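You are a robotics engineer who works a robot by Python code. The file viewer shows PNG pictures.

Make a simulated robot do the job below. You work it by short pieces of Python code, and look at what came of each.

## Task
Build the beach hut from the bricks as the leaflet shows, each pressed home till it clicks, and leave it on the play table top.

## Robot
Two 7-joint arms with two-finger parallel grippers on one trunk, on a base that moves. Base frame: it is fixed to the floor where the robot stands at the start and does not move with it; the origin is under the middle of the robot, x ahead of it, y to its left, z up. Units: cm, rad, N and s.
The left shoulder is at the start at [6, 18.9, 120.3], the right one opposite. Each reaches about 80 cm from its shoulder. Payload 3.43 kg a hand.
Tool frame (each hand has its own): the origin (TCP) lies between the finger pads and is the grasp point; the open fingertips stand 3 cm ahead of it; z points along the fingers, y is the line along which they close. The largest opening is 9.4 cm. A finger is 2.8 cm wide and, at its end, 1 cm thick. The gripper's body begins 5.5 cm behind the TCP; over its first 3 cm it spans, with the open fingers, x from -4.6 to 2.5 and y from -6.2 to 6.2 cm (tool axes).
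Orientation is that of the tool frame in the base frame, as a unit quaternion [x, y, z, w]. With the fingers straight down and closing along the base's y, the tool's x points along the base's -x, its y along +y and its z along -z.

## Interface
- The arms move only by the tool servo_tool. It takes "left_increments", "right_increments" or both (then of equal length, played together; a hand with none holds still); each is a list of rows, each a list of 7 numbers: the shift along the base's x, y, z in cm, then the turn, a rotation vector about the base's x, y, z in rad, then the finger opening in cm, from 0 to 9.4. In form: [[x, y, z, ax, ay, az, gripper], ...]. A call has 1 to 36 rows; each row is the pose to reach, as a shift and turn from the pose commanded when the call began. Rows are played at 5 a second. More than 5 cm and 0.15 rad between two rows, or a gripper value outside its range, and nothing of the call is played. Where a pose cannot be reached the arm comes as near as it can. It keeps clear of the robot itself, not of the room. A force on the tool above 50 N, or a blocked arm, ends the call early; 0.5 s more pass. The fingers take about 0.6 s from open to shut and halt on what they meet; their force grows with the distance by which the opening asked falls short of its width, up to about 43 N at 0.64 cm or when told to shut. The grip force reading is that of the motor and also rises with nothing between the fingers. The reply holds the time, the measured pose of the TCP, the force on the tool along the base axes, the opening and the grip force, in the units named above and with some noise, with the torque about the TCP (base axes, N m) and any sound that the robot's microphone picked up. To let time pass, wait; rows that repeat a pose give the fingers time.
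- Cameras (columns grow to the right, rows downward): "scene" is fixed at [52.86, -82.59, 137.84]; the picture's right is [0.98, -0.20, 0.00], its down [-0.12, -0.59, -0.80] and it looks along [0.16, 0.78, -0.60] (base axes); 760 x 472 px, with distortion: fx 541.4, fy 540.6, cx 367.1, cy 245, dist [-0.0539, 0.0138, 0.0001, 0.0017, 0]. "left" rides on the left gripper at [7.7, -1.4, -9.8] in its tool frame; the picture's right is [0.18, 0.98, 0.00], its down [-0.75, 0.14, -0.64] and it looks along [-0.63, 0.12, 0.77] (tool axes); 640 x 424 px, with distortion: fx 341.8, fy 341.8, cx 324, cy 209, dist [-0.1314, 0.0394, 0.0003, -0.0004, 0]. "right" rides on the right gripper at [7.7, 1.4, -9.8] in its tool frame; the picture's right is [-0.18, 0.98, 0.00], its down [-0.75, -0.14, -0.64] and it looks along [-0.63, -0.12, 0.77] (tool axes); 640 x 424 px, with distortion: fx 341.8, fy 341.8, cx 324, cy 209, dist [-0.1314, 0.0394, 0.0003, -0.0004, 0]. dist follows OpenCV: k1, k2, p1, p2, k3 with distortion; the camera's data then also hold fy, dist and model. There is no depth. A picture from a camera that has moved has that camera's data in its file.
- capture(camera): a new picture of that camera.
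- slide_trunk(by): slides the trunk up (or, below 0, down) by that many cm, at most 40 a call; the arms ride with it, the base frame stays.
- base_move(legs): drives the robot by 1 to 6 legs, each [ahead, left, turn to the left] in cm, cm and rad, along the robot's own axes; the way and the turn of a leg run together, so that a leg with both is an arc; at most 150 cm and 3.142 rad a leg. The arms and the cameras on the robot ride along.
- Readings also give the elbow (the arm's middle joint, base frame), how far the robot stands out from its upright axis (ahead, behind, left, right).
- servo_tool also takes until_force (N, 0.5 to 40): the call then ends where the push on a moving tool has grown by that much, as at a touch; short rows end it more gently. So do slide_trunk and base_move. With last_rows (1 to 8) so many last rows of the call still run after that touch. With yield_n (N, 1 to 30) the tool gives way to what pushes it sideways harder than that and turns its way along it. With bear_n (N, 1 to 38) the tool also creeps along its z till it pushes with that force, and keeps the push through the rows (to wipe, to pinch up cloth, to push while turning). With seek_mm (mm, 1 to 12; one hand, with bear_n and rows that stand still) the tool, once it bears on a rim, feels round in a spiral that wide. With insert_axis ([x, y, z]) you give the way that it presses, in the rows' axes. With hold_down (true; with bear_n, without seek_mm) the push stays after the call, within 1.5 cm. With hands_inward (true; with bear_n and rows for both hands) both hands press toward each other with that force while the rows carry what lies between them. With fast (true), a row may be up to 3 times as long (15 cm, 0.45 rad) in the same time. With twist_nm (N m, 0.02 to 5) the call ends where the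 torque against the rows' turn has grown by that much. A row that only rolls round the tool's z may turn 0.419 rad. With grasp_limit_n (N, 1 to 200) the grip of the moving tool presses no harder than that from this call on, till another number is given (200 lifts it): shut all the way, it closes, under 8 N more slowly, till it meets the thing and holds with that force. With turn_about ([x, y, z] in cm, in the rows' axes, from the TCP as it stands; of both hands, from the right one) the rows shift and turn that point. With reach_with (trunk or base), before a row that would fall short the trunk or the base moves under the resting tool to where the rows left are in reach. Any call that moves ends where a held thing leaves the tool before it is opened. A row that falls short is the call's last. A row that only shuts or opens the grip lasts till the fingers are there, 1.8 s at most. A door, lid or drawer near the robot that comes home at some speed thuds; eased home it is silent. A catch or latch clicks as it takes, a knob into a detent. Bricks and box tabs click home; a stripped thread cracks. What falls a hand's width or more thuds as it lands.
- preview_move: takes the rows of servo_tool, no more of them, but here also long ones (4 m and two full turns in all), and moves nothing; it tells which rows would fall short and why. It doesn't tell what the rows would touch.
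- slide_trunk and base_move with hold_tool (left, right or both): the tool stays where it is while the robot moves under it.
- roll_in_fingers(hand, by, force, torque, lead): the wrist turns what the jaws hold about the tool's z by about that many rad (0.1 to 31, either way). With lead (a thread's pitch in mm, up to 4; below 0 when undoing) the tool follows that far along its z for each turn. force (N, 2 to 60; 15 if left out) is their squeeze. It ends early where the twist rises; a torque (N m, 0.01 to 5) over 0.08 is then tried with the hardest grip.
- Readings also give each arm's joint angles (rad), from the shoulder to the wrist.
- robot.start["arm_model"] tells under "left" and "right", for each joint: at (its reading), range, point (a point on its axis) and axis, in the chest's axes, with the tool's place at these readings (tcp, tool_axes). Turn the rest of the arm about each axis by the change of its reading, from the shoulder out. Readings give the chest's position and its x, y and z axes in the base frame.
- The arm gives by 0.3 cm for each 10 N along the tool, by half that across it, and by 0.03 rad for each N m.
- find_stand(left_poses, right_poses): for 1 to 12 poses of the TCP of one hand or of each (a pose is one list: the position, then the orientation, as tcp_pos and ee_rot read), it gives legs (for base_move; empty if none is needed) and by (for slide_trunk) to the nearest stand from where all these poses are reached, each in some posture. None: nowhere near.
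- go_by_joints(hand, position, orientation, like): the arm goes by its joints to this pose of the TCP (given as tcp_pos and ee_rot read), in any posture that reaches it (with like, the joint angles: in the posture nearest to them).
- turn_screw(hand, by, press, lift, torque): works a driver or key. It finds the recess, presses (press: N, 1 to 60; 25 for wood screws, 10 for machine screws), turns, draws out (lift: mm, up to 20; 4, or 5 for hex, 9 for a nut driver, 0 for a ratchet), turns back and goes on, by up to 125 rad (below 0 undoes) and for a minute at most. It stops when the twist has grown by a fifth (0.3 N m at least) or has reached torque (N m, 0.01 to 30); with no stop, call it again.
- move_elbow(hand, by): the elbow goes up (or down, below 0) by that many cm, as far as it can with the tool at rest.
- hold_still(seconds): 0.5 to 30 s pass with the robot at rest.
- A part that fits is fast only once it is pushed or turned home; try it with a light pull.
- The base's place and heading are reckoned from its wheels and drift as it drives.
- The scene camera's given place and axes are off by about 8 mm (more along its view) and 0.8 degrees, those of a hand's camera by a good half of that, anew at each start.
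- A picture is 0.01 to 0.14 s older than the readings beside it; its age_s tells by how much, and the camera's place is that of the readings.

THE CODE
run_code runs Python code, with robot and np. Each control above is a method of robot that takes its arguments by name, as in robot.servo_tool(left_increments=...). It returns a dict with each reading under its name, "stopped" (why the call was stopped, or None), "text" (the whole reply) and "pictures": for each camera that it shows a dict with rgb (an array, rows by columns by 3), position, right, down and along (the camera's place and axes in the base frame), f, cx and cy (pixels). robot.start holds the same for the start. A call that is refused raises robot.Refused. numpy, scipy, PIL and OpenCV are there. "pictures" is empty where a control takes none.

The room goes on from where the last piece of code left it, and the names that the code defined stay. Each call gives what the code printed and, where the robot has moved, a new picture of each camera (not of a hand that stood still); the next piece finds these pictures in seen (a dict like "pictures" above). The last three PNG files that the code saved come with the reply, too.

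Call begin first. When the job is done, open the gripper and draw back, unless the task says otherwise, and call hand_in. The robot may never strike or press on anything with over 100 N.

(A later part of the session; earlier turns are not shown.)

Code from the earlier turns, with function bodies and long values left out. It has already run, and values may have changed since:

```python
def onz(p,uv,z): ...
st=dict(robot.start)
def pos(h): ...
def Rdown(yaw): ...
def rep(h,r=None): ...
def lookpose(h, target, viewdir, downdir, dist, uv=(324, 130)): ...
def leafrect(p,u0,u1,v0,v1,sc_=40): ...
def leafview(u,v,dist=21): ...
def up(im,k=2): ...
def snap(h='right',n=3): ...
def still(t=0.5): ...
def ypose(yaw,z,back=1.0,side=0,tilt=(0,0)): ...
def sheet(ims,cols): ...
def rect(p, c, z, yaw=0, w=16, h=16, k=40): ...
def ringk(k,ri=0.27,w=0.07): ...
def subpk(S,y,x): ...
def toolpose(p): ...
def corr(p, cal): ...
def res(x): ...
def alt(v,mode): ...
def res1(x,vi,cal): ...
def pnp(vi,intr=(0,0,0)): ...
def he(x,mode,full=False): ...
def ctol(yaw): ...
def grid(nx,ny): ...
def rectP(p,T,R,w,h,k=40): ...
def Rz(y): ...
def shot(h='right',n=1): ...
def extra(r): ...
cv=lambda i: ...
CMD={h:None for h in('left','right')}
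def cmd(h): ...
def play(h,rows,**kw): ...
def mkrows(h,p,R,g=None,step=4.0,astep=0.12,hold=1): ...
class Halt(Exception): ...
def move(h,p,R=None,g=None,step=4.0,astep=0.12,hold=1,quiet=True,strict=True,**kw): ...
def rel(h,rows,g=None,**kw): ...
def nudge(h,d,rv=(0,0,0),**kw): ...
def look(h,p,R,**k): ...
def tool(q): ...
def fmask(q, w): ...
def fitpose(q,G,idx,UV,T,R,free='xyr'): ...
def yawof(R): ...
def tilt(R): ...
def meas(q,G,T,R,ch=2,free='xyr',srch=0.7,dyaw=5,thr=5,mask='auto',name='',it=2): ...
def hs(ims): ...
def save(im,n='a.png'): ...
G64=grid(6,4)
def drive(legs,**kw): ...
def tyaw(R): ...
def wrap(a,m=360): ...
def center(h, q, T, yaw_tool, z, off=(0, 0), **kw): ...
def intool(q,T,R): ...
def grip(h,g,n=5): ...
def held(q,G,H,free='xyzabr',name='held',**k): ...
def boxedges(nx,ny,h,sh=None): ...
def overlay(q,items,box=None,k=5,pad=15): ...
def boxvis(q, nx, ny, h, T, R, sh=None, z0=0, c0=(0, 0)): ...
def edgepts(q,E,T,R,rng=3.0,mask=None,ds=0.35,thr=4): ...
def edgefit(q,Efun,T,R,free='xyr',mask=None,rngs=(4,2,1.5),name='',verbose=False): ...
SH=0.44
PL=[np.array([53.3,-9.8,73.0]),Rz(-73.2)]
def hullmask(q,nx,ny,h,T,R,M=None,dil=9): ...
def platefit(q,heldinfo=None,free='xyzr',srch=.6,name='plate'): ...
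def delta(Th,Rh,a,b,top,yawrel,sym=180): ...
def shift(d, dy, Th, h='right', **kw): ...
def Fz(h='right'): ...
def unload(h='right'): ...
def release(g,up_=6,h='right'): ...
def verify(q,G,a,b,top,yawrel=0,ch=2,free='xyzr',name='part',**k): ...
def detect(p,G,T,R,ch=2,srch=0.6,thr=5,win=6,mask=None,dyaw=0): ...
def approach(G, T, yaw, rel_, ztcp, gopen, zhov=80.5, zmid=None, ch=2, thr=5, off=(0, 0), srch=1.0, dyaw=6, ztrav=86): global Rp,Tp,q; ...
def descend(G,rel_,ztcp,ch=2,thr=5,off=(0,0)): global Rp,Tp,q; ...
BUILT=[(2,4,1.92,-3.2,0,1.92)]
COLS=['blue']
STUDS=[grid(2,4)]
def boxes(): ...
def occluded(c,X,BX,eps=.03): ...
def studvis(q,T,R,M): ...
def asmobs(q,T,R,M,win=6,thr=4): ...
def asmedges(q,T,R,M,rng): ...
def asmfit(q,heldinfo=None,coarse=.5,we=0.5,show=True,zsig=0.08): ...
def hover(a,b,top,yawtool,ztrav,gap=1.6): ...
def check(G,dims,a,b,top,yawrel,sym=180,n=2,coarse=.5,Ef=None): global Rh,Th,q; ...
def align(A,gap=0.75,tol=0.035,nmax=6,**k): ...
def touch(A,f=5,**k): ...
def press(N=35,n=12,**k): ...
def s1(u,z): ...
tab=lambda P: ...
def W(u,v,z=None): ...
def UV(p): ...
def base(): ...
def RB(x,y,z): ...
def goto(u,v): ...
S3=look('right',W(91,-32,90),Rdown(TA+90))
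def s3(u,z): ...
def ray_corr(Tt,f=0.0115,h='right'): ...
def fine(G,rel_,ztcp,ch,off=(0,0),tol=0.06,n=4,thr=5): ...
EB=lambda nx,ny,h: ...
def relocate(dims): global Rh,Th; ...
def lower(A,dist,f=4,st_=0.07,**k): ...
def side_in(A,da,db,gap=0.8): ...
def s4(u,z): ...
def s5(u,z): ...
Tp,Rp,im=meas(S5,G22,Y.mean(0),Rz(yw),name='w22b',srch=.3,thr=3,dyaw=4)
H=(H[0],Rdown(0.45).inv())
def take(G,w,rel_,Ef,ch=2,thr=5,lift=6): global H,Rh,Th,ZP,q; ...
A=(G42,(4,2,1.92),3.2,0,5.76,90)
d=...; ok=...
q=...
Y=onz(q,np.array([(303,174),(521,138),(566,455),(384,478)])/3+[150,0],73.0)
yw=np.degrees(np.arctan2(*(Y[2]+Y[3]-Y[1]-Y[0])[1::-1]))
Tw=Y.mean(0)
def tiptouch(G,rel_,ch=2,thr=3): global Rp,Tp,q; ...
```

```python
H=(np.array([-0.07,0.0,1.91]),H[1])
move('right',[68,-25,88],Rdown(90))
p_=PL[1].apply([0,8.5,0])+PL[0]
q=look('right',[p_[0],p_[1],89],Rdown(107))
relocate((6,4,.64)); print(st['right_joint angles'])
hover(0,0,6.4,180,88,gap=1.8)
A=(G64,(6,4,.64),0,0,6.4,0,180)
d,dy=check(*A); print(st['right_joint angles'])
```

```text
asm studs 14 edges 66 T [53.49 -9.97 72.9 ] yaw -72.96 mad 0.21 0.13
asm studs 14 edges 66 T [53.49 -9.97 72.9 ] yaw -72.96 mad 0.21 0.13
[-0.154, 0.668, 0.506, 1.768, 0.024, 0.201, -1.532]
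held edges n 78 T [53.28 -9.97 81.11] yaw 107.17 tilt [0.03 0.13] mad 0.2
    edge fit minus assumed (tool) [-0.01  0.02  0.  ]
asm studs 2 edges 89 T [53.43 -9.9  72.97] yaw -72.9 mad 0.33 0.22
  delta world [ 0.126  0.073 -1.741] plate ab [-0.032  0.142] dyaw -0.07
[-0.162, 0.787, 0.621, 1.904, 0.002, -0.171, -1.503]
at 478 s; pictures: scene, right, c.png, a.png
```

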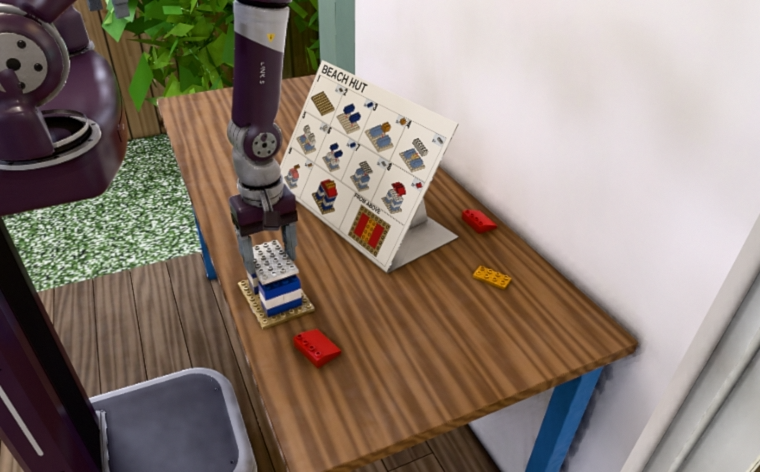

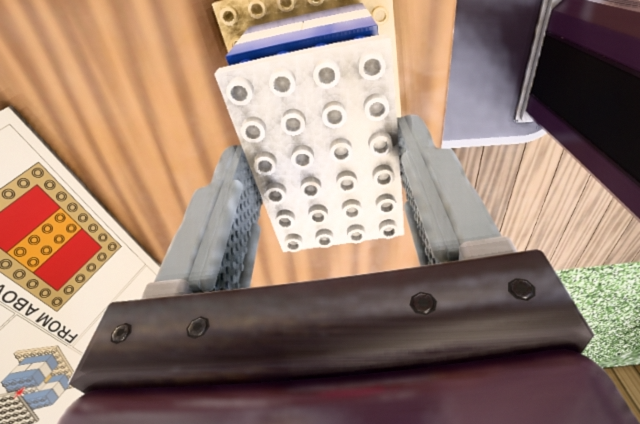

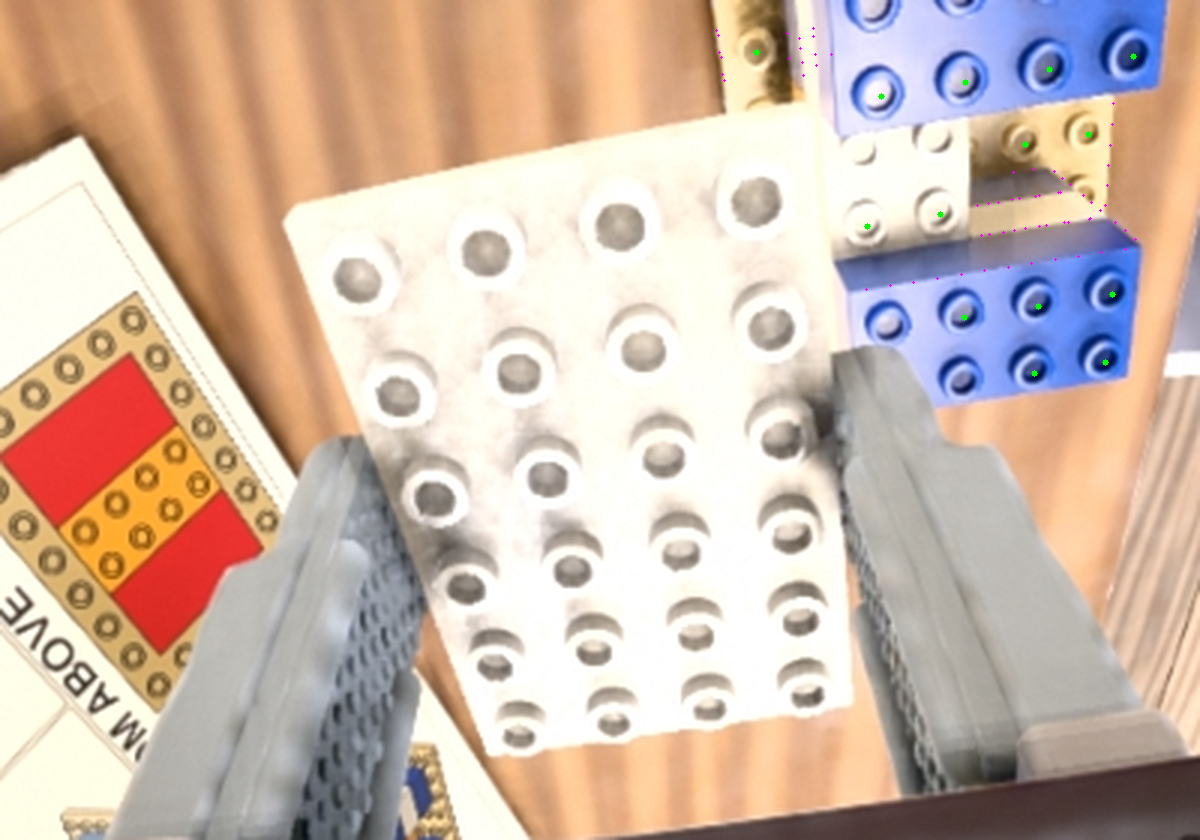

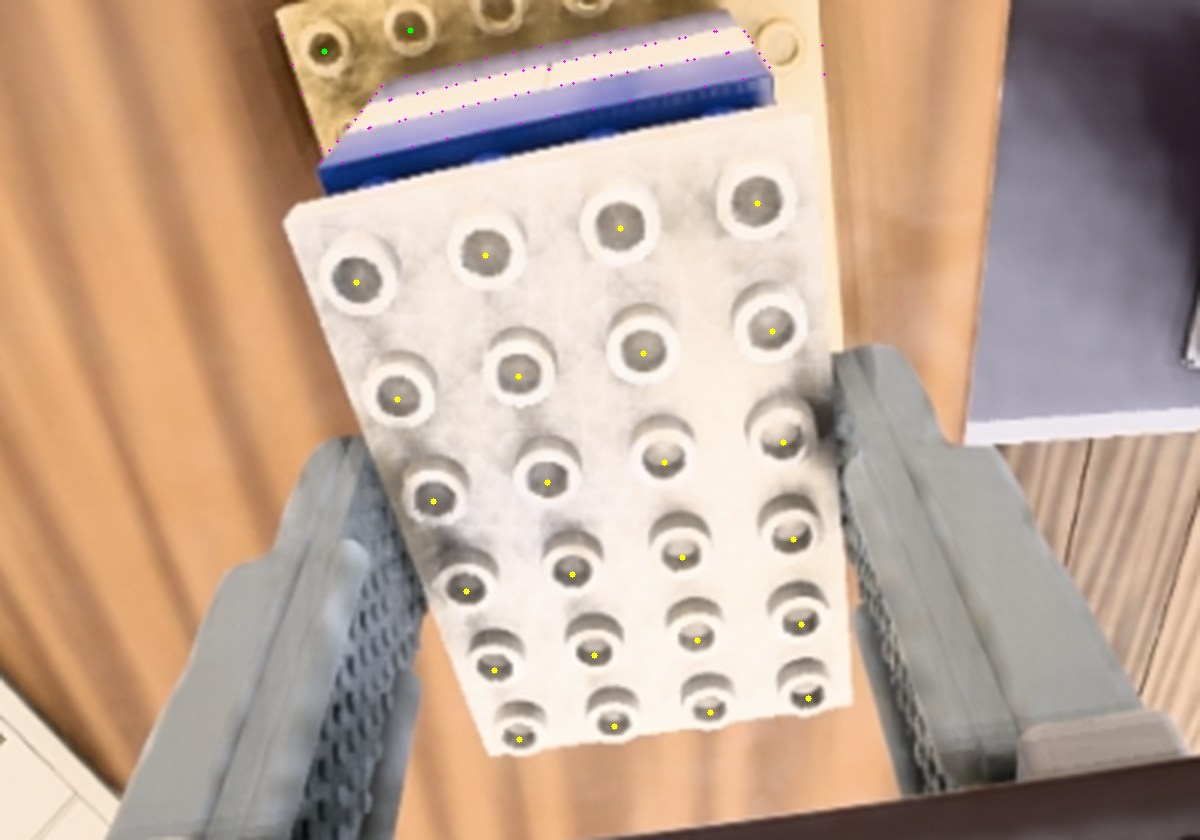

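```python
d,dy=align(A,gap=0.75,tol=0.05,nmax=5,coarse=0)
d,dy=lower(A,1.2,f=5,coarse=0); ok=False
if np.linalg.norm(d[:2])<0.13:
    ok=press(38); still(); d,dy=check(*A,coarse=0)
```

```text
held edges n 77 T [53.28 -9.97 81.11] yaw 107.17 tilt [0.03 0.13] mad 0.22
    edge fit minus assumed (tool) [-0.01  0.02  0.  ]
asm studs 2 edges 89 T [53.43 -9.9  72.97] yaw -72.91 mad 0.33 0.23
  delta world [ 0.126  0.072 -1.738] plate ab [-0.032  0.141] dyaw -0.08
held edges n 81 T [53.34 -9.94 80.15] yaw 107.05 tilt [0.1  0.15] mad 0.23
    edge fit minus assumed (tool) [-0.01  0.01  0.  ]
asm studs 2 edges 79 T [53.45 -9.96 72.98] yaw -73.08 mad 0.34 0.33
  delta world [ 0.094 -0.019 -0.772] plate ab [0.046 0.084] dyaw -0.13
held edges n 84 T [ 53.42 -10.05  80.12] yaw 107.13 tilt [0.07 0.11] mad 0.26
    edge fit minus assumed (tool) [-0.01  0.01  0.  ]
asm studs 2 edges 76 T [53.37 -9.99 72.97] yaw -73.02 mad 0.44 0.32
  delta world [-0.056  0.067 -0.744] plate ab [-0.08  -0.034] dyaw -0.15
held edges n 83 T [53.5  -9.97 80.22] yaw 107.13 tilt [-0.03  0.08] mad 0.27
    edge fit minus assumed (tool) [-0.01  0.01 -0.  ]
asm studs 2 edges 77 T [53.51 -9.98 73.02] yaw -72.91 mad 0.39 0.3
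  delta world [-0.009 -0.013 -0.802] plate ab [ 0.009 -0.012] dyaw -0.04
right pos [53.49, -10.07, 81.75] eul [ 7.0000e-02 -9.0000e-02  1.0699e+02] F [-0.4, 0.1, 1.1] T [0.03, -0.01, 0.0] w 6.25 gf 43.1 stop True
  went 0.41 None
  F [0.29 0.44 2.52] [0.02, 0.0, 0.02]
held edges n 85 T [ 53.56 -10.07  79.74] yaw 107.15 tilt [-0.03  0.19] mad 0.31
    edge fit minus assumed (tool) [-0.01  0.01 -0.  ]
asm studs 2 edges 77 T [ 53.58 -10.04  72.92] yaw -72.9 mad 0.43 0.28
  delta world [ 0.006  0.029 -0.42 ] plate ab [-0.026  0.014] dyaw -0.05
right pos [53.66, -10.08, 81.61] eul [ -0.3    0.21 106.99] F [-1.3, -3.1, 36.3] T [-0.09, -0.01, -0.03] w 6.25 gf 43.2 stop None
  PRESS ['time_s: 486.8'] went 0.14
held edges n 84 T [53.44 -9.93 79.69] yaw 107.15 tilt [-0.35  0.39] mad 0.27
    edge fit minus assumed (tool) [-0.01  0.01 -0.  ]
asm studs 0 edges 34 T [ 53.56 -10.09  72.98] yaw -71.88 mad None 0.47
  delta world [ 0.107 -0.148 -0.313] plate ab [0.174 0.056] dyaw 0.98
at 487 s; pictures: scene, right, a.png
```

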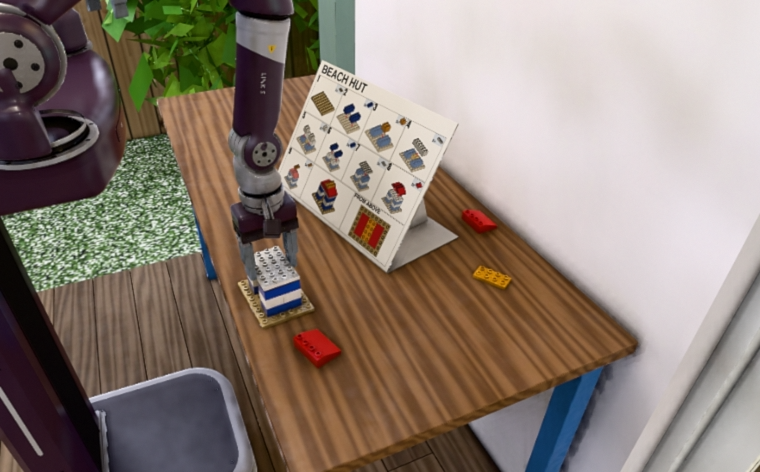

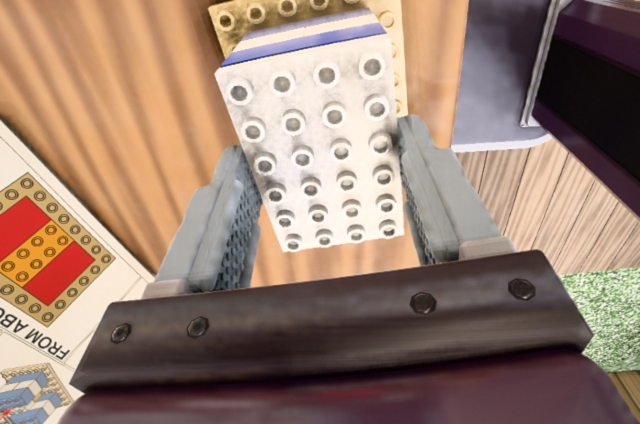

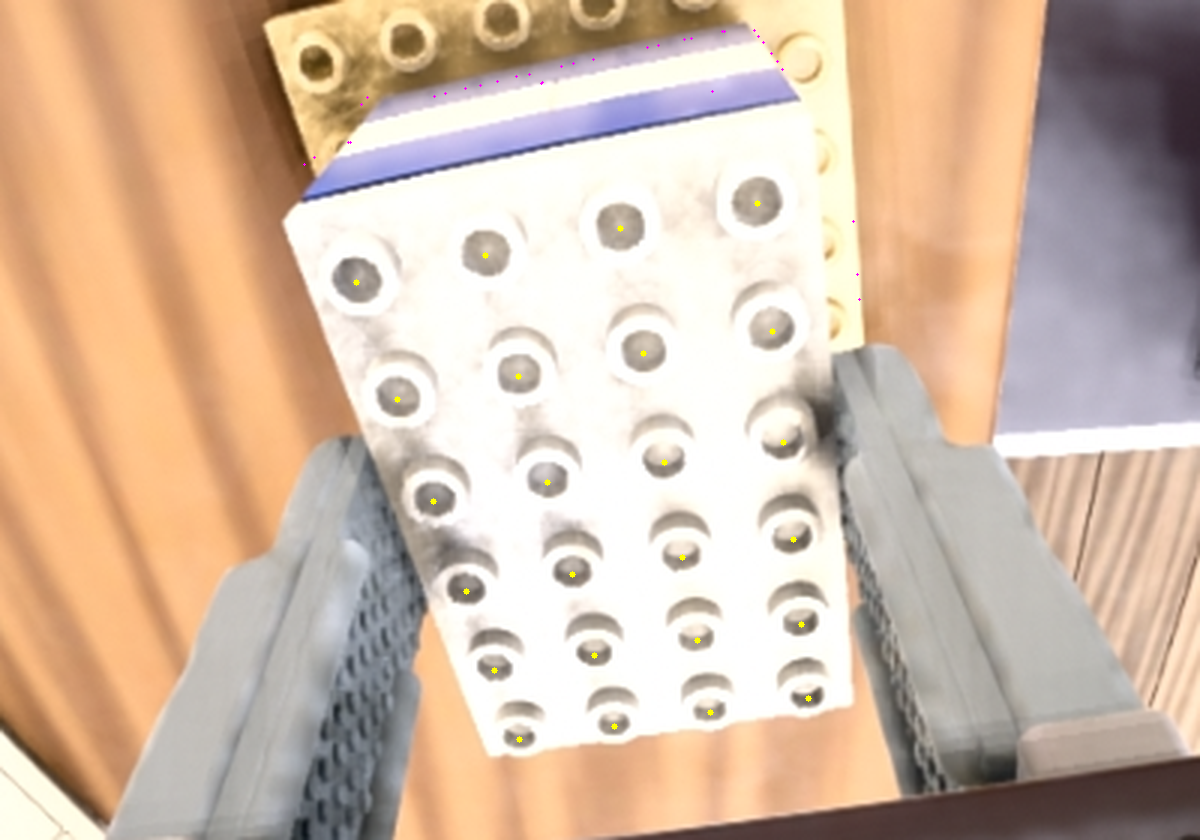

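```python
for i in range(5):
    F=Fz()
    if F[2]>46.5: break
    dz=min(0.15,(48-F[2])*0.028)
    r=rel('right',[(0,0,-dz)]*4); CMD['right']=None; rep('right',r); print(extra(r),r.get('right_mean force'))
    if 'heard' in r or r['stopped']: break
print(Fz(),pos('right'),st.get('heard'))
```

```text
right pos [53.63, -9.95, 81.48] eul [ -0.23   0.12 106.99] F [0.8, -2.2, 35.2] T [0.09, 0.07, -0.01] w 6.25 gf 43.1 stop None
['time_s: 488.7'] [1.49, -3.2, 34.63]
right pos [53.64, -9.95, 81.46] eul [-7.0000e-02  9.0000e-02  1.0699e+02] F [0.1, -1.8, 36.1] T [0.06, 0.17, -0.01] w 6.25 gf 42.5 stop None
['time_s: 490.1', 'heard: click'] [0.29, -2.06, 37.01]
[ 0.47 -1.96 36.25] [53.64 -9.95 81.45] click
at 491 s; pictures: scene
```

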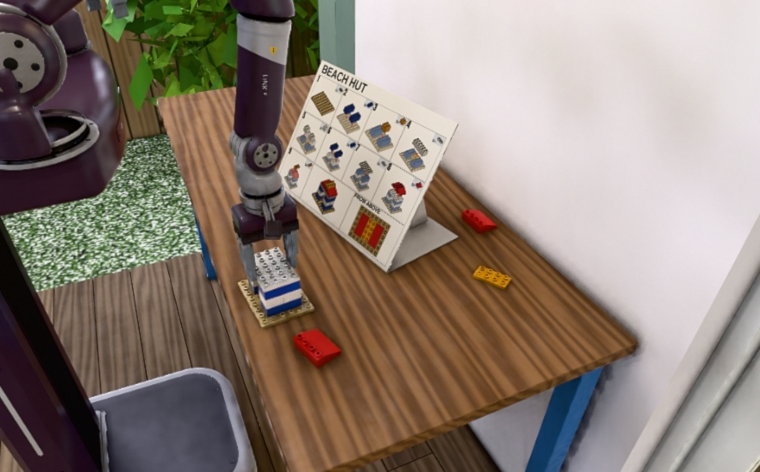

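```python
def morepush(target=44):
    heard=False
    for i in range(6):
        F=Fz()
        if F[2]>target: break
        r=rel('right',[(0,0,-min(0.15,(target+2-F[2])*0.028))]*4); CMD['right']=None; print('  z',pos('right')[2],r.get('right_mean force'),extra(r))
        heard|='click' in str(r.get('heard',''))
        if r['stopped']: break
    return heard
morepush()
PL[0]=np.array([53.5,-9.97,73]);PL[1]=Rz(-72.95)
d,dy=check(*A,coarse=.3)
release(7.6)
BUILT.append((6,4,.64,0,0,6.4));COLS.append('white');STUDS.append(grid(6,4))
q=look('right',[53.2,-11,90],Rdown(108),g=9.4); save(asmfit(q),'c.png')
```

```text
z 81.45 [1.41, -5.84, 43.74] ['time_s: 492.0']
  z 81.44 [0.75, -3.18, 45.92] ['time_s: 493.4']
held edges n 81 T [53.41 -9.86 79.51] yaw 107.12 tilt [-0.07  0.36] mad 0.27
    edge fit minus assumed (tool) [-0.01  0.   -0.  ]
asm studs 2 edges 88 T [53.41 -9.84 73.05] yaw -72.94 mad 0.54 0.33
  delta world [-0.005  0.034 -0.057] plate ab [-0.034  0.005] dyaw -0.06
  unloaded F [ 0.3  -0.26  3.05] z 81.33
  released 7.66 ['time_s: 497.7']
right pos [53.54, -9.9, 87.27] eul [2.0000e-02 1.6000e-01 1.0699e+02] F [-0.5, 0.6, -0.3] T [0.01, 0.01, 0.0] w 7.66 gf 0.1 stop None
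    ['time_s: 499.5']
asm studs 32 edges 155 T [53.39 -9.88 72.99] yaw -72.95 mad 0.15 0.18
at 501 s; pictures: scene, right, a.png, c.png
```

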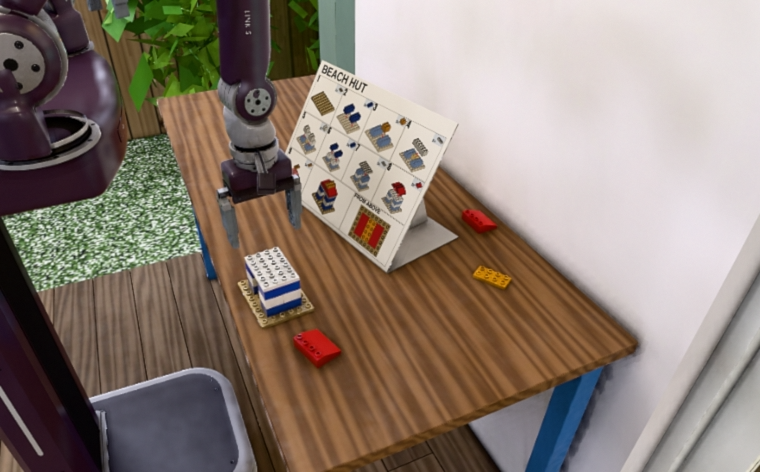

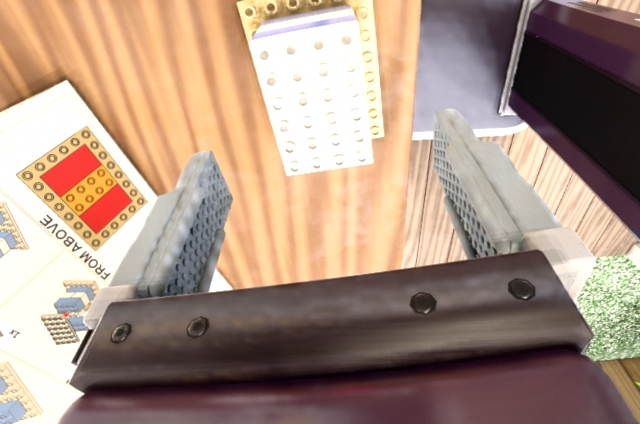

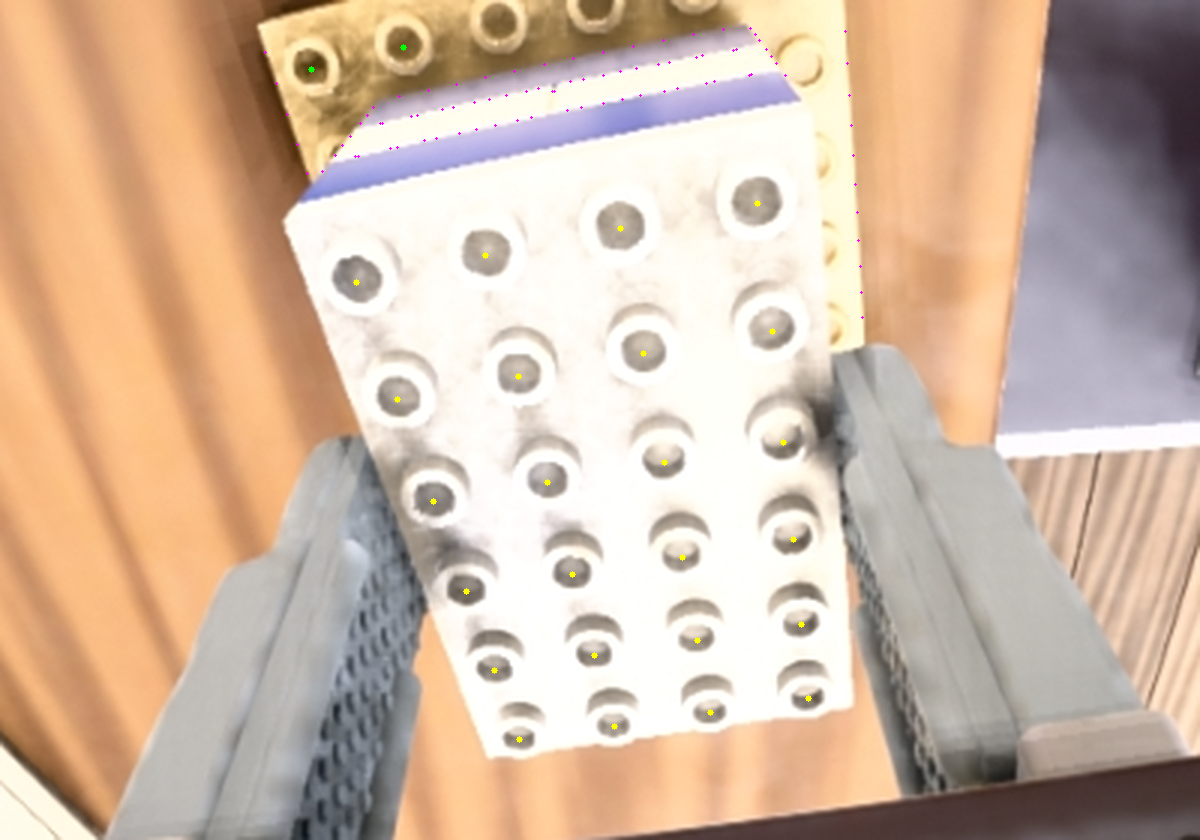

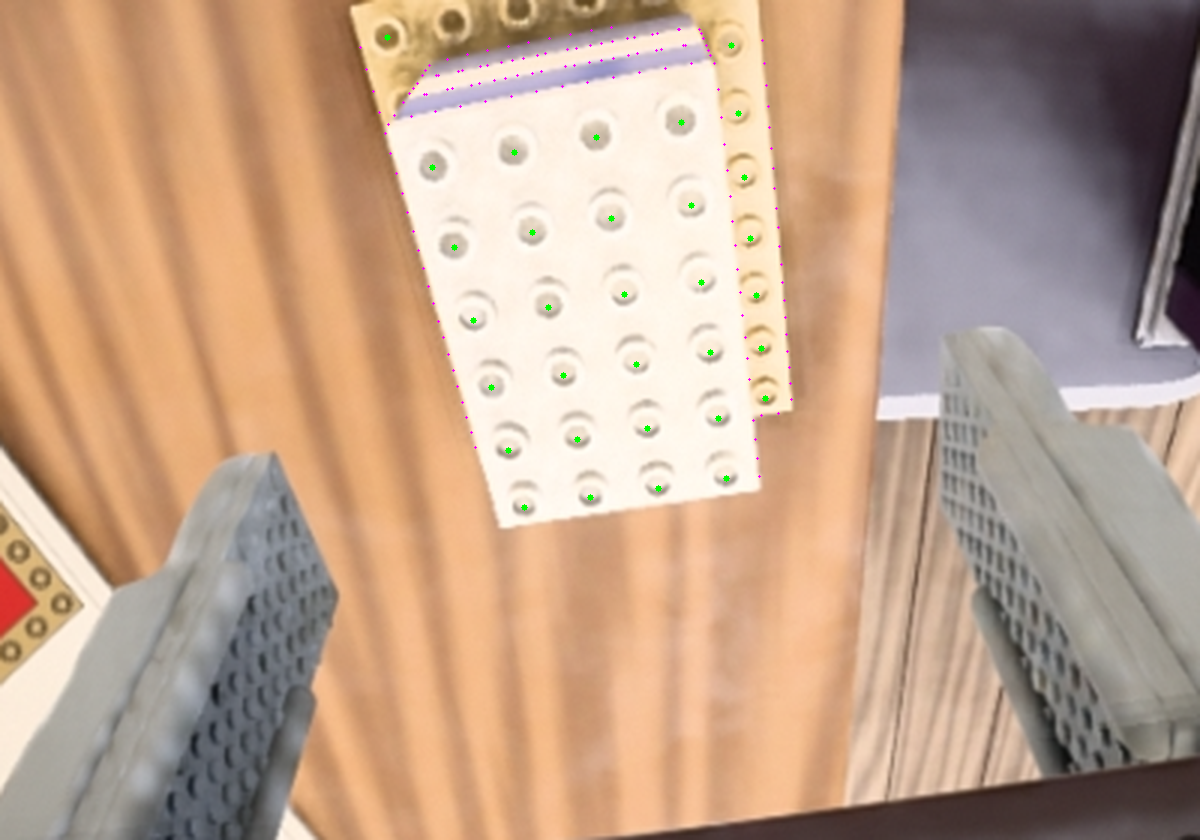

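```python
GS=np.array([(-1.6,(j-1.5)*1.6) for j in range(4)])
q=look('right',[58.5,-23.5,88],Rdown(35))
q=look('right',[58.5,-23.5,82],Rdown(35))
save(np.array(up(q['rgb'][:220,170:470],4)))
```

```text
at 506 s; pictures: scene, right, a.png
```

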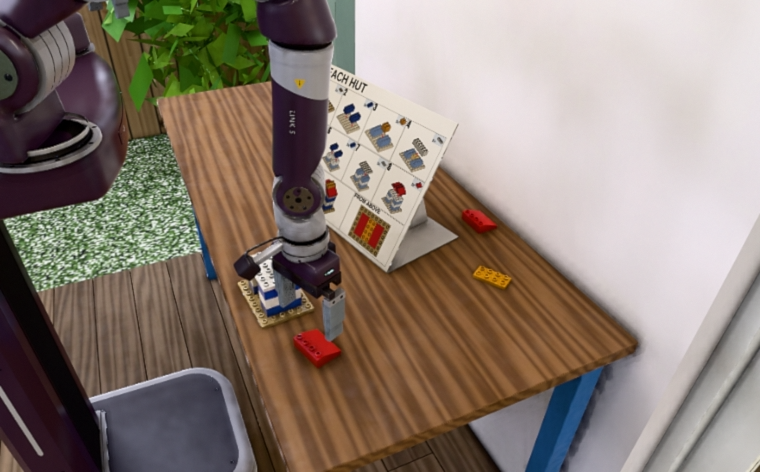

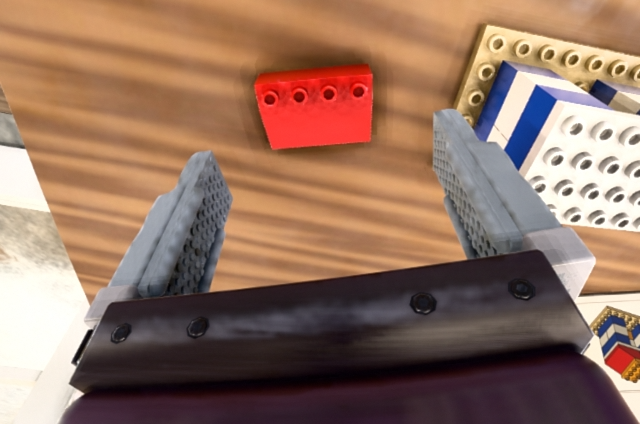

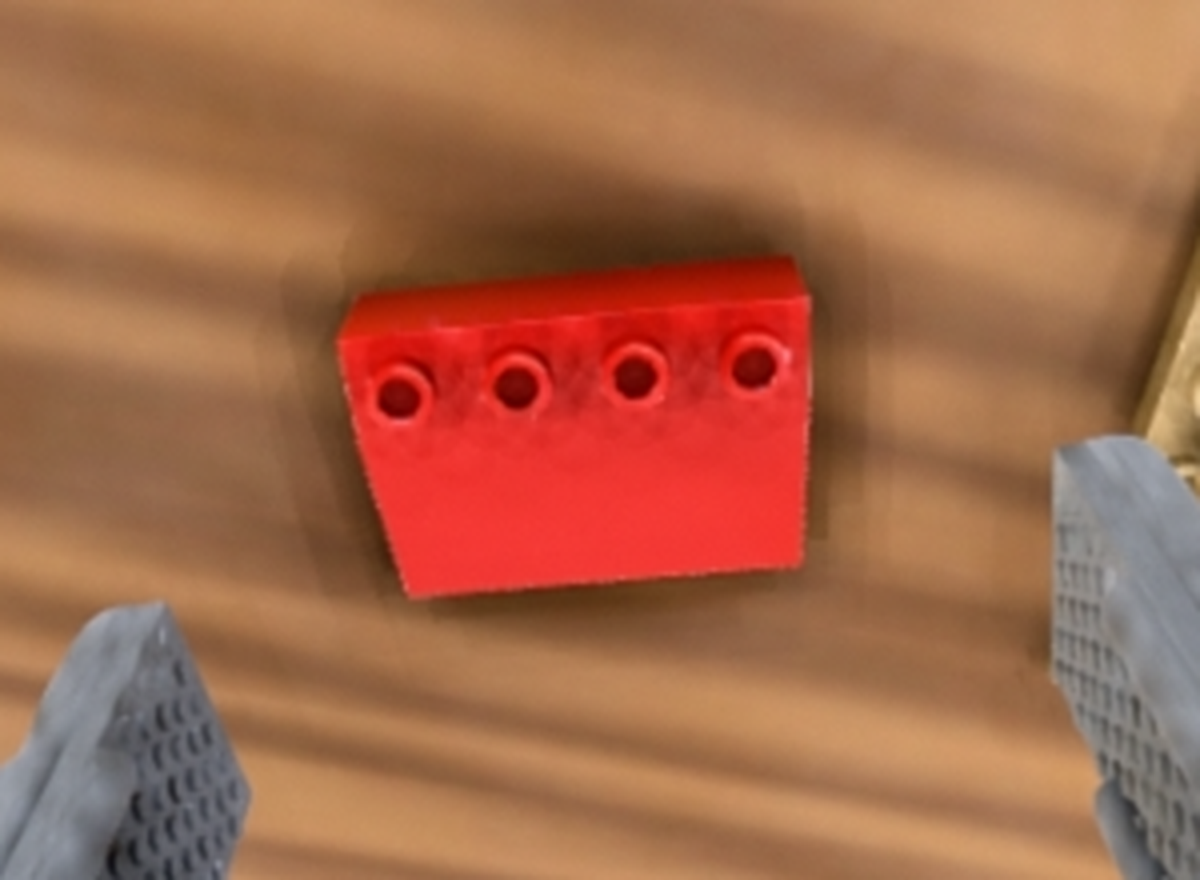

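```python
Y=onz(q,(np.array([(400,397),(755,367)])+.5)/4-.5+[170,0],74.28); yw=np.degrees(np.arctan2(*(Y[1]-Y[0])[1::-1]))-90
Tp=Y.mean(0)+Rz(yw).apply([1.6,0,0]); print(Tp,yw)
Tp,Rp,im=meas(q,GS,Tp,Rz(yw),ch=0,name='red',srch=.3,dyaw=2)
for z in(72.3,72.4,72.5,72.64):
    print(z,np.round(Rp.inv().apply(onz(q,(np.array([(410,598),(802,567)])+.5)/4-.5+[170,0],z)-Tp),2))
LIP=0.45
def slopeE(t=None,r=None):
    a,b=2.39,3.19;zt=-SH;zb=-SH-1.92;zl=zb+LIP
    E=[((-a,-b,zt),(-a,b,zt)),((-a,-b,zb),(-a,b,zb)),((a,-b,zl),(a,b,zl))]
    for s_ in(-b,b): E+=[((-a,s_,zt),(-a,s_,zb)),((-a,s_,zt),(-.8,s_,zt)),((-.8,s_,zt),(a,s_,zl))]
    return np.array(E)
Te,Re=edgefit(q,slopeE,Tp,Rp,'xyr',verbose=True)
save(overlay(q,[(slopeE(),GS,Te,Re,(255,255,0))],None,6),'b.png')
approach(GS,Te,yawof(Re),0,75.4,8.0,zhov=80,ztrav=None,srch=.5,dyaw=2,ch=0,off=(-.2,0))
```

```text
[ 59.1765797  -23.67953902  74.28      ] 29.225335887305306
red n 4 / 4 T [ 59.21 -23.67  74.28] yaw 29.39 tilt [0. 0.] rms 0.14
72.3 [[ 2.6  -3.23 -1.98]
 [ 2.6   3.24 -1.98]]
72.4 [[ 2.54 -3.21 -1.88]
 [ 2.55  3.23 -1.88]]
72.5 [[ 2.49 -3.18 -1.78]
 [ 2.49  3.22 -1.78]]
72.64 [[ 2.41 -3.15 -1.64]
 [ 2.41  3.21 -1.64]]
 edges n 69 T [ 59.22 -23.66  74.28] yaw 29.76 tilt [0. 0.] mad 0.28
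     [-2.4 -3.2 -0.4 -2.4  3.2 -0.4] 17 0.29
     [-2.4 -3.2 -2.4 -2.4  3.2 -2.4] 17 -0.31
     [ 2.4 -3.2 -1.9  2.4  3.2 -1.9] 3 -1.73
     [-2.4 -3.2 -0.4 -2.4 -3.2 -2.4] 4 0.06
     [-2.4 -3.2 -0.4 -0.8 -3.2 -0.4] 3 -0.46
     [-0.8 -3.2 -0.4  2.4 -3.2 -1.9] 9 -0.92
     [-2.4  3.2 -0.4 -2.4  3.2 -2.4] 4 0.17
     [-2.4  3.2 -0.4 -0.8  3.2 -0.4] 3 0.64
     [-0.8  3.2 -0.4  2.4  3.2 -1.9] 9 0.29
hover n 4 / 4 T [ 59.2  -23.68  74.28] yaw 29.51 tilt [0. 0.] rms 0.27
mid n 4 / 4 T [ 59.09 -23.65  74.28] yaw 29.26 tilt [0. 0.] rms 0.11
   in tool [-0.18 -0.01  3.64]
at 508 s; pictures: scene, right, b.png, a.png
```

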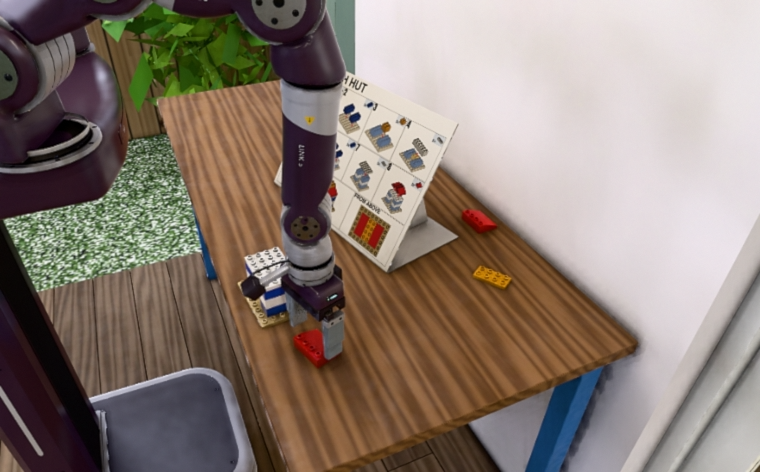

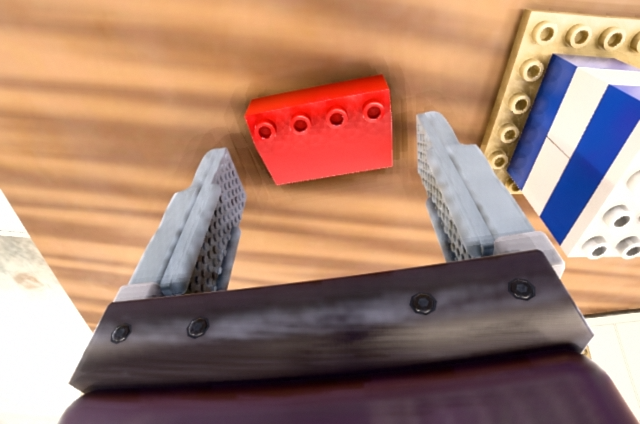

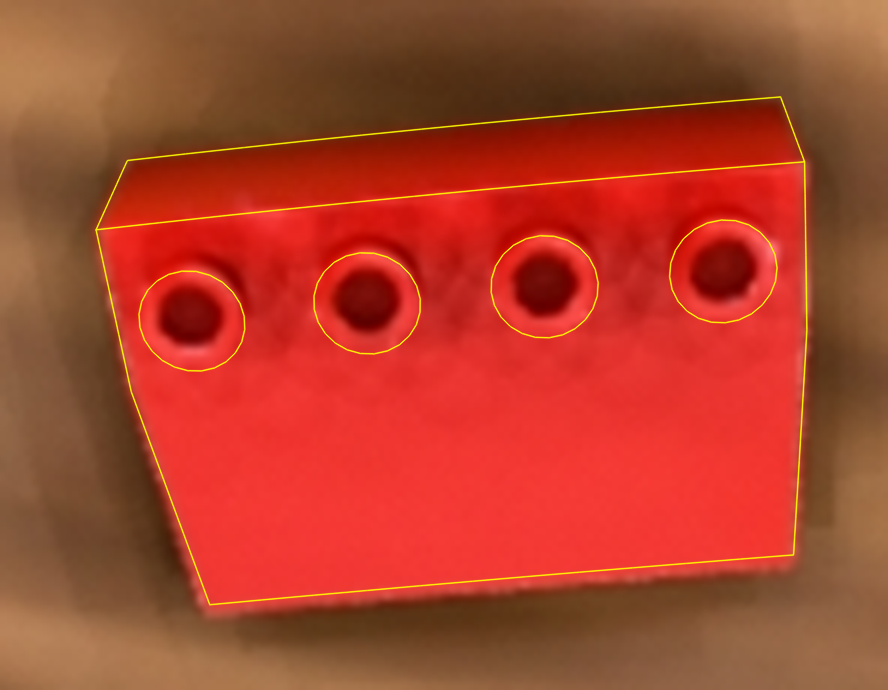

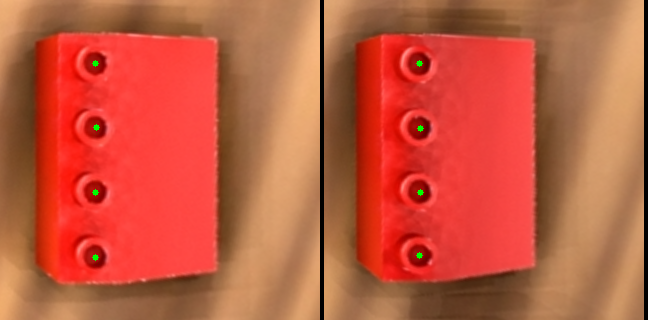

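```python
LIP=0.7
fine(GS,0,75.4,0,tol=.15,off=(-.2,0))
take(GS,6.4,0,slopeE,ch=0)
hover(-2.4,0,8.32,180,90,gap=1.8)
A=(GS,(3,4,1.92),-2.4,0,8.32,180,360)
d,dy=align(A,gap=0.75,tol=0.05,nmax=5,Ef=slopeE)
```

```text
low n 4 / 4 T [ 59.13 -23.7   74.28] yaw 29.34 tilt [0. 0.] rms 0.4
   in tool [-0.12  0.19  0.93] dyaw -0.13
right pos [59.16, -23.87, 75.43] eul [ 0.19 -0.17 29.18] F [0.4, -0.4, -0.2] T [0.0, 0.02, 0.0] w 7.96 gf 0.0 stop None
right pos [59.14, -23.91, 75.42] eul [ 0.33 -0.09 29.18] F [0.9, -0.4, -0.4] T [-0.01, -0.05, -0.01] w 6.29 gf 43.0 stop None
    ['time_s: 512.4']
right pos [59.25, -23.94, 81.38] eul [ 0.22 -0.06 29.18] F [1.1, 0.6, -0.1] T [0.04, -0.02, 0.04] w 6.29 gf 43.1 stop None
held(free) n 4 / 4 T [ 59.17 -23.84  80.16] yaw 28.5 tilt [ 0.17 -0.09] rms 0.13
    in tool [-0.14 -0.01  1.03] [ 0.   -0.   -0.68]
held n 3 / 4 T [ 59.19 -23.81  80.11] yaw 29.18 tilt [ 0.17 -0.09] rms 0.2
    in tool [-0.18  0.01  1.08] [0. 0. 0.]
   pick z 75.36
xy edges n 78 T [ 59.23 -23.81  80.11] yaw 29.18 tilt [ 0.17 -0.09] mad 0.45
       [-0.21 -0.01  1.08] corr [-0.12  0.01  0.96] [0. 0. 0.]
xyzr edges n 81 T [ 59.27 -23.81  80.05] yaw 28.17 tilt [ 0.17 -0.1 ] mad 0.24
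       [-0.24 -0.03  1.14] corr [-0.15 -0.01  1.01] [ 0.   -0.   -1.01]
xyzabr edges n 81 T [ 59.27 -23.79  80.06] yaw 28.1 tilt [0.62 0.51] mad 0.1
       [-0.25 -0.02  1.13] corr [-0.16 -0.    1.01] [-0.32  0.68 -1.09]
H [-0.18 -0.01  1.05]
held edges n 81 T [52.27 -7.6  83.09] yaw 105.91 tilt [-0.29 -0.03] mad 0.25
    edge fit minus assumed (tool) [-0.    0.01 -0.  ]
asm studs 9 edges 14 T [53.27 -9.86 72.89] yaw -72.89 mad 0.14 0.14
  delta world [ 0.285  0.033 -1.884] plate ab [0.053 0.282] dyaw 1.2
held edges n 80 T [52.68 -7.57 81.87] yaw 107.22 tilt [-0.11  0.08] mad 0.26
    edge fit minus assumed (tool) [-0.    0.01 -0.  ]
asm studs 9 edges 13 T [53.3  -9.93 72.89] yaw -72.79 mad 0.07 0.11
  delta world [-0.108 -0.07  -0.66 ] plate ab [ 0.035 -0.123] dyaw -0.0
held edges n 81 T [52.55 -7.6  81.93] yaw 107.16 tilt [-0.25  0.2 ] mad 0.24
    edge fit minus assumed (tool) [-0.    0.01 -0.  ]
asm studs 9 edges 12 T [53.27 -9.95 72.91] yaw -73.09 mad 0.16 0.18
  delta world [ 0.01  -0.059 -0.701] plate ab [ 0.06  -0.008] dyaw -0.25
held edges n 80 T [52.71 -7.67 82.06] yaw 107.2 tilt [-0.14  0.12] mad 0.24
    edge fit minus assumed (tool) [-0.    0.01 -0.  ]
asm studs 9 edges 11 T [53.41 -9.89 72.98] yaw -72.93 mad 0.14 0.09
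  delta world [-0.014  0.069 -0.765] plate ab [-0.07   0.007] dyaw -0.13
held edges n 80 T [52.71 -7.67 82.06] yaw 107.19 tilt [-0.14  0.12] mad 0.25
    edge fit minus assumed (tool) [-0.    0.01 -0.  ]
asm studs 10 edges 12 T [53.42 -9.89 72.97] yaw -72.97 mad 0.11 0.12
  delta world [-0.012  0.073 -0.772] plate ab [-0.074  0.01 ] dyaw -0.16
held edges n 81 T [52.66 -7.71 81.97] yaw 107.1 tilt [-0.17  0.11] mad 0.26
    edge fit minus assumed (tool) [-0.    0.01 -0.  ]
asm studs 9 edges 11 T [ 53.38 -10.01  72.93] yaw -73.16 mad 0.15 0.17
  delta world [ 0.012 -0.01  -0.724] plate ab [0.013 0.009] dyaw -0.26
at 527 s; pictures: scene, right, b.png, a.png
```

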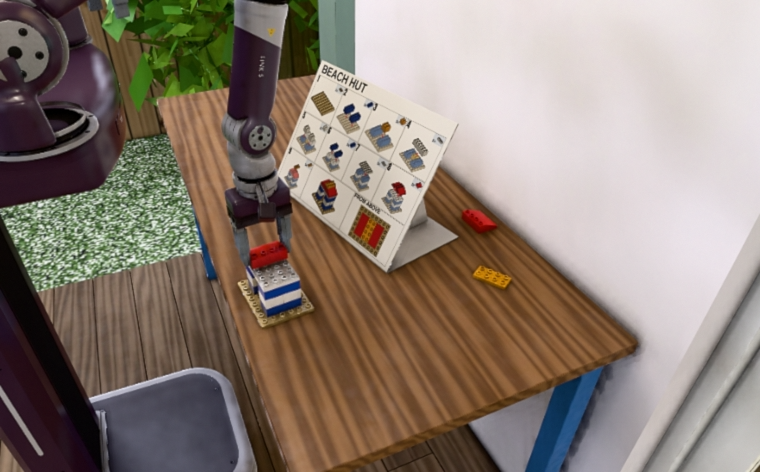

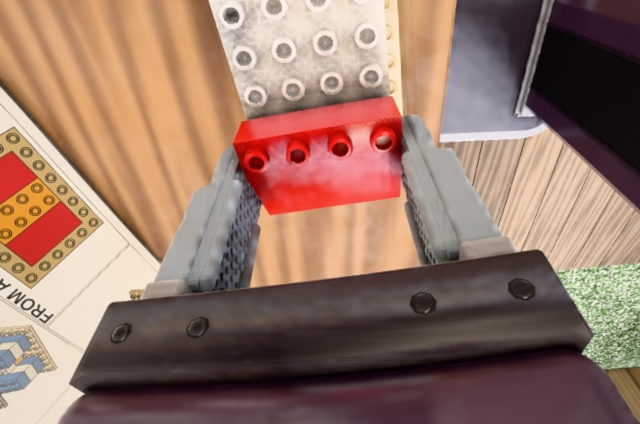

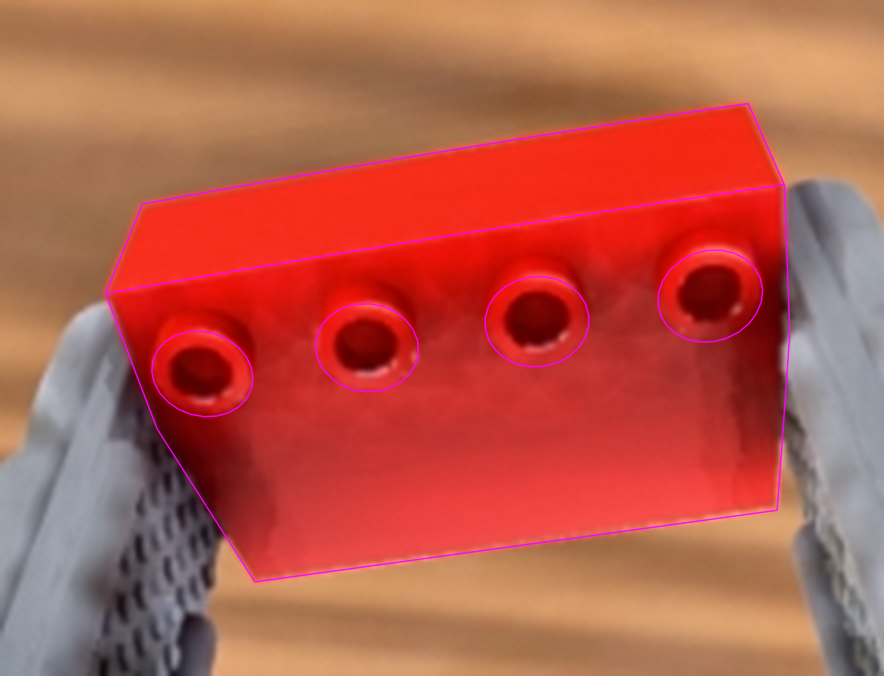

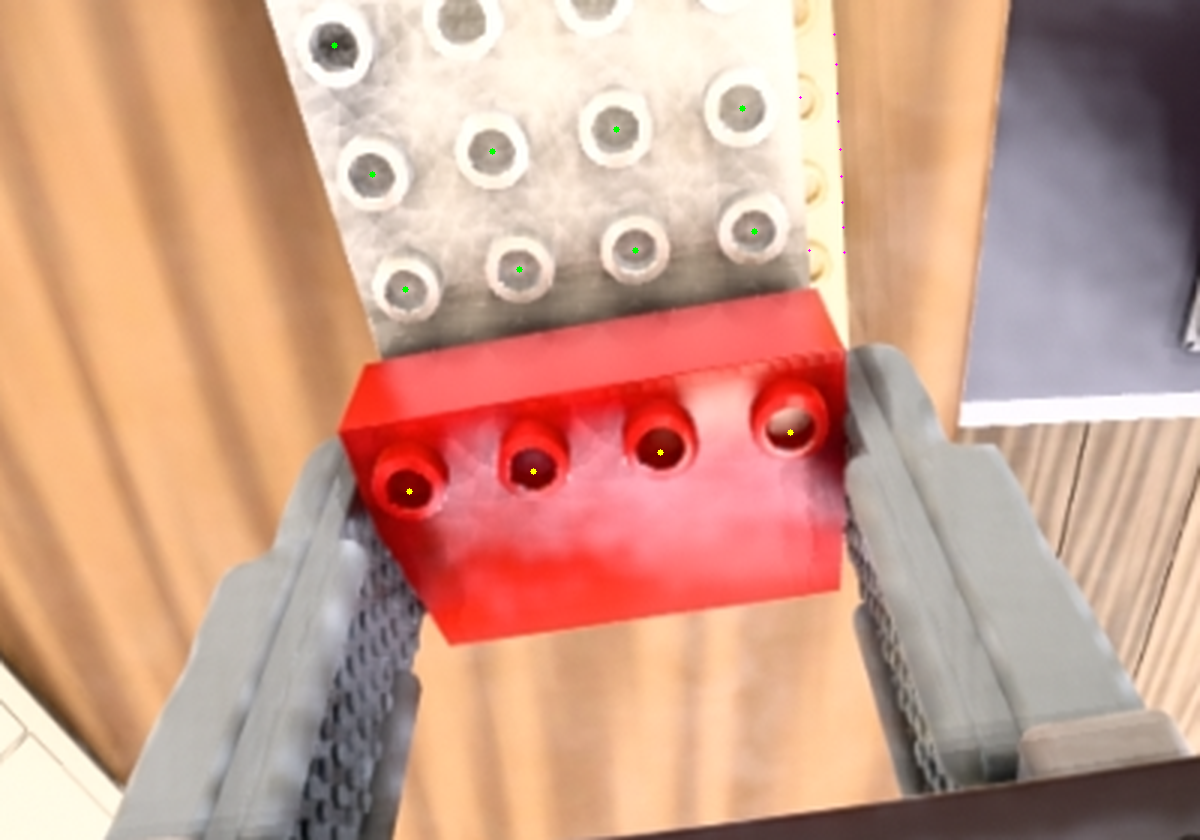

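```python
still(); rep('right')
d,dy=check(*A,Ef=slopeE); ok=False
if np.linalg.norm(d[:2])<0.08:
    d,dy=lower(A,1.2,f=5,Ef=slopeE)
    if np.linalg.norm(d[:2])<0.13:
        ok=press(37); still(); d,dy=check(*A,Ef=slopeE)
print('clicked',ok)
```

```text
right pos [52.75, -7.77, 83.12] eul [-7.0000e-02  9.0000e-02  1.0814e+02] F [0.0, 0.1, 0.3] T [-0.01, -0.05, 0.04] w 6.29 gf 42.8 stop None
held edges n 81 T [52.66 -7.71 81.97] yaw 107.11 tilt [-0.16  0.11] mad 0.25
    edge fit minus assumed (tool) [-0.    0.01 -0.  ]
asm studs 9 edges 11 T [ 53.38 -10.01  72.93] yaw -73.17 mad 0.16 0.14
  delta world [ 0.015 -0.008 -0.727] plate ab [0.012 0.012] dyaw -0.28
right pos [52.82, -7.79, 82.93] eul [-7.0000e-02  9.0000e-02  1.0814e+02] F [0.5, 0.6, -0.1] T [0.01, -0.01, 0.02] w 6.29 gf 42.5 stop True
  went 0.19 None
  F [0.19 0.09 0.04] [0.01, 0.02, -0.03]
held edges n 81 T [52.61 -7.69 81.73] yaw 107.19 tilt [-0.23  0.03] mad 0.24
    edge fit minus assumed (tool) [-0.    0.01 -0.  ]
asm studs 10 edges 12 T [53.32 -9.92 72.97] yaw -73.11 mad 0.2 0.17
  delta world [-0.004  0.063 -0.447] plate ab [-0.061  0.015] dyaw -0.3
right pos [52.78, -7.82, 82.81] eul [  0.     0.   108.14] F [-0.4, -0.9, 32.7] T [-0.01, 0.3, 0.01] w 6.28 gf 42.4 stop None
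  PRESS ['time_s: 532.0'] went 0.12
held edges n 81 T [52.68 -7.66 81.66] yaw 107.07 tilt [0.08 0.13] mad 0.21
    edge fit minus assumed (tool) [0.   0.01 0.  ]
asm studs 9 edges 12 T [53.35 -9.96 72.96] yaw -73.01 mad 0.21 0.12
  delta world [-0.044 -0.008 -0.382] plate ab [-0.006 -0.044] dyaw -0.08
clicked False
at 533 s; pictures: scene, right, a.png
```

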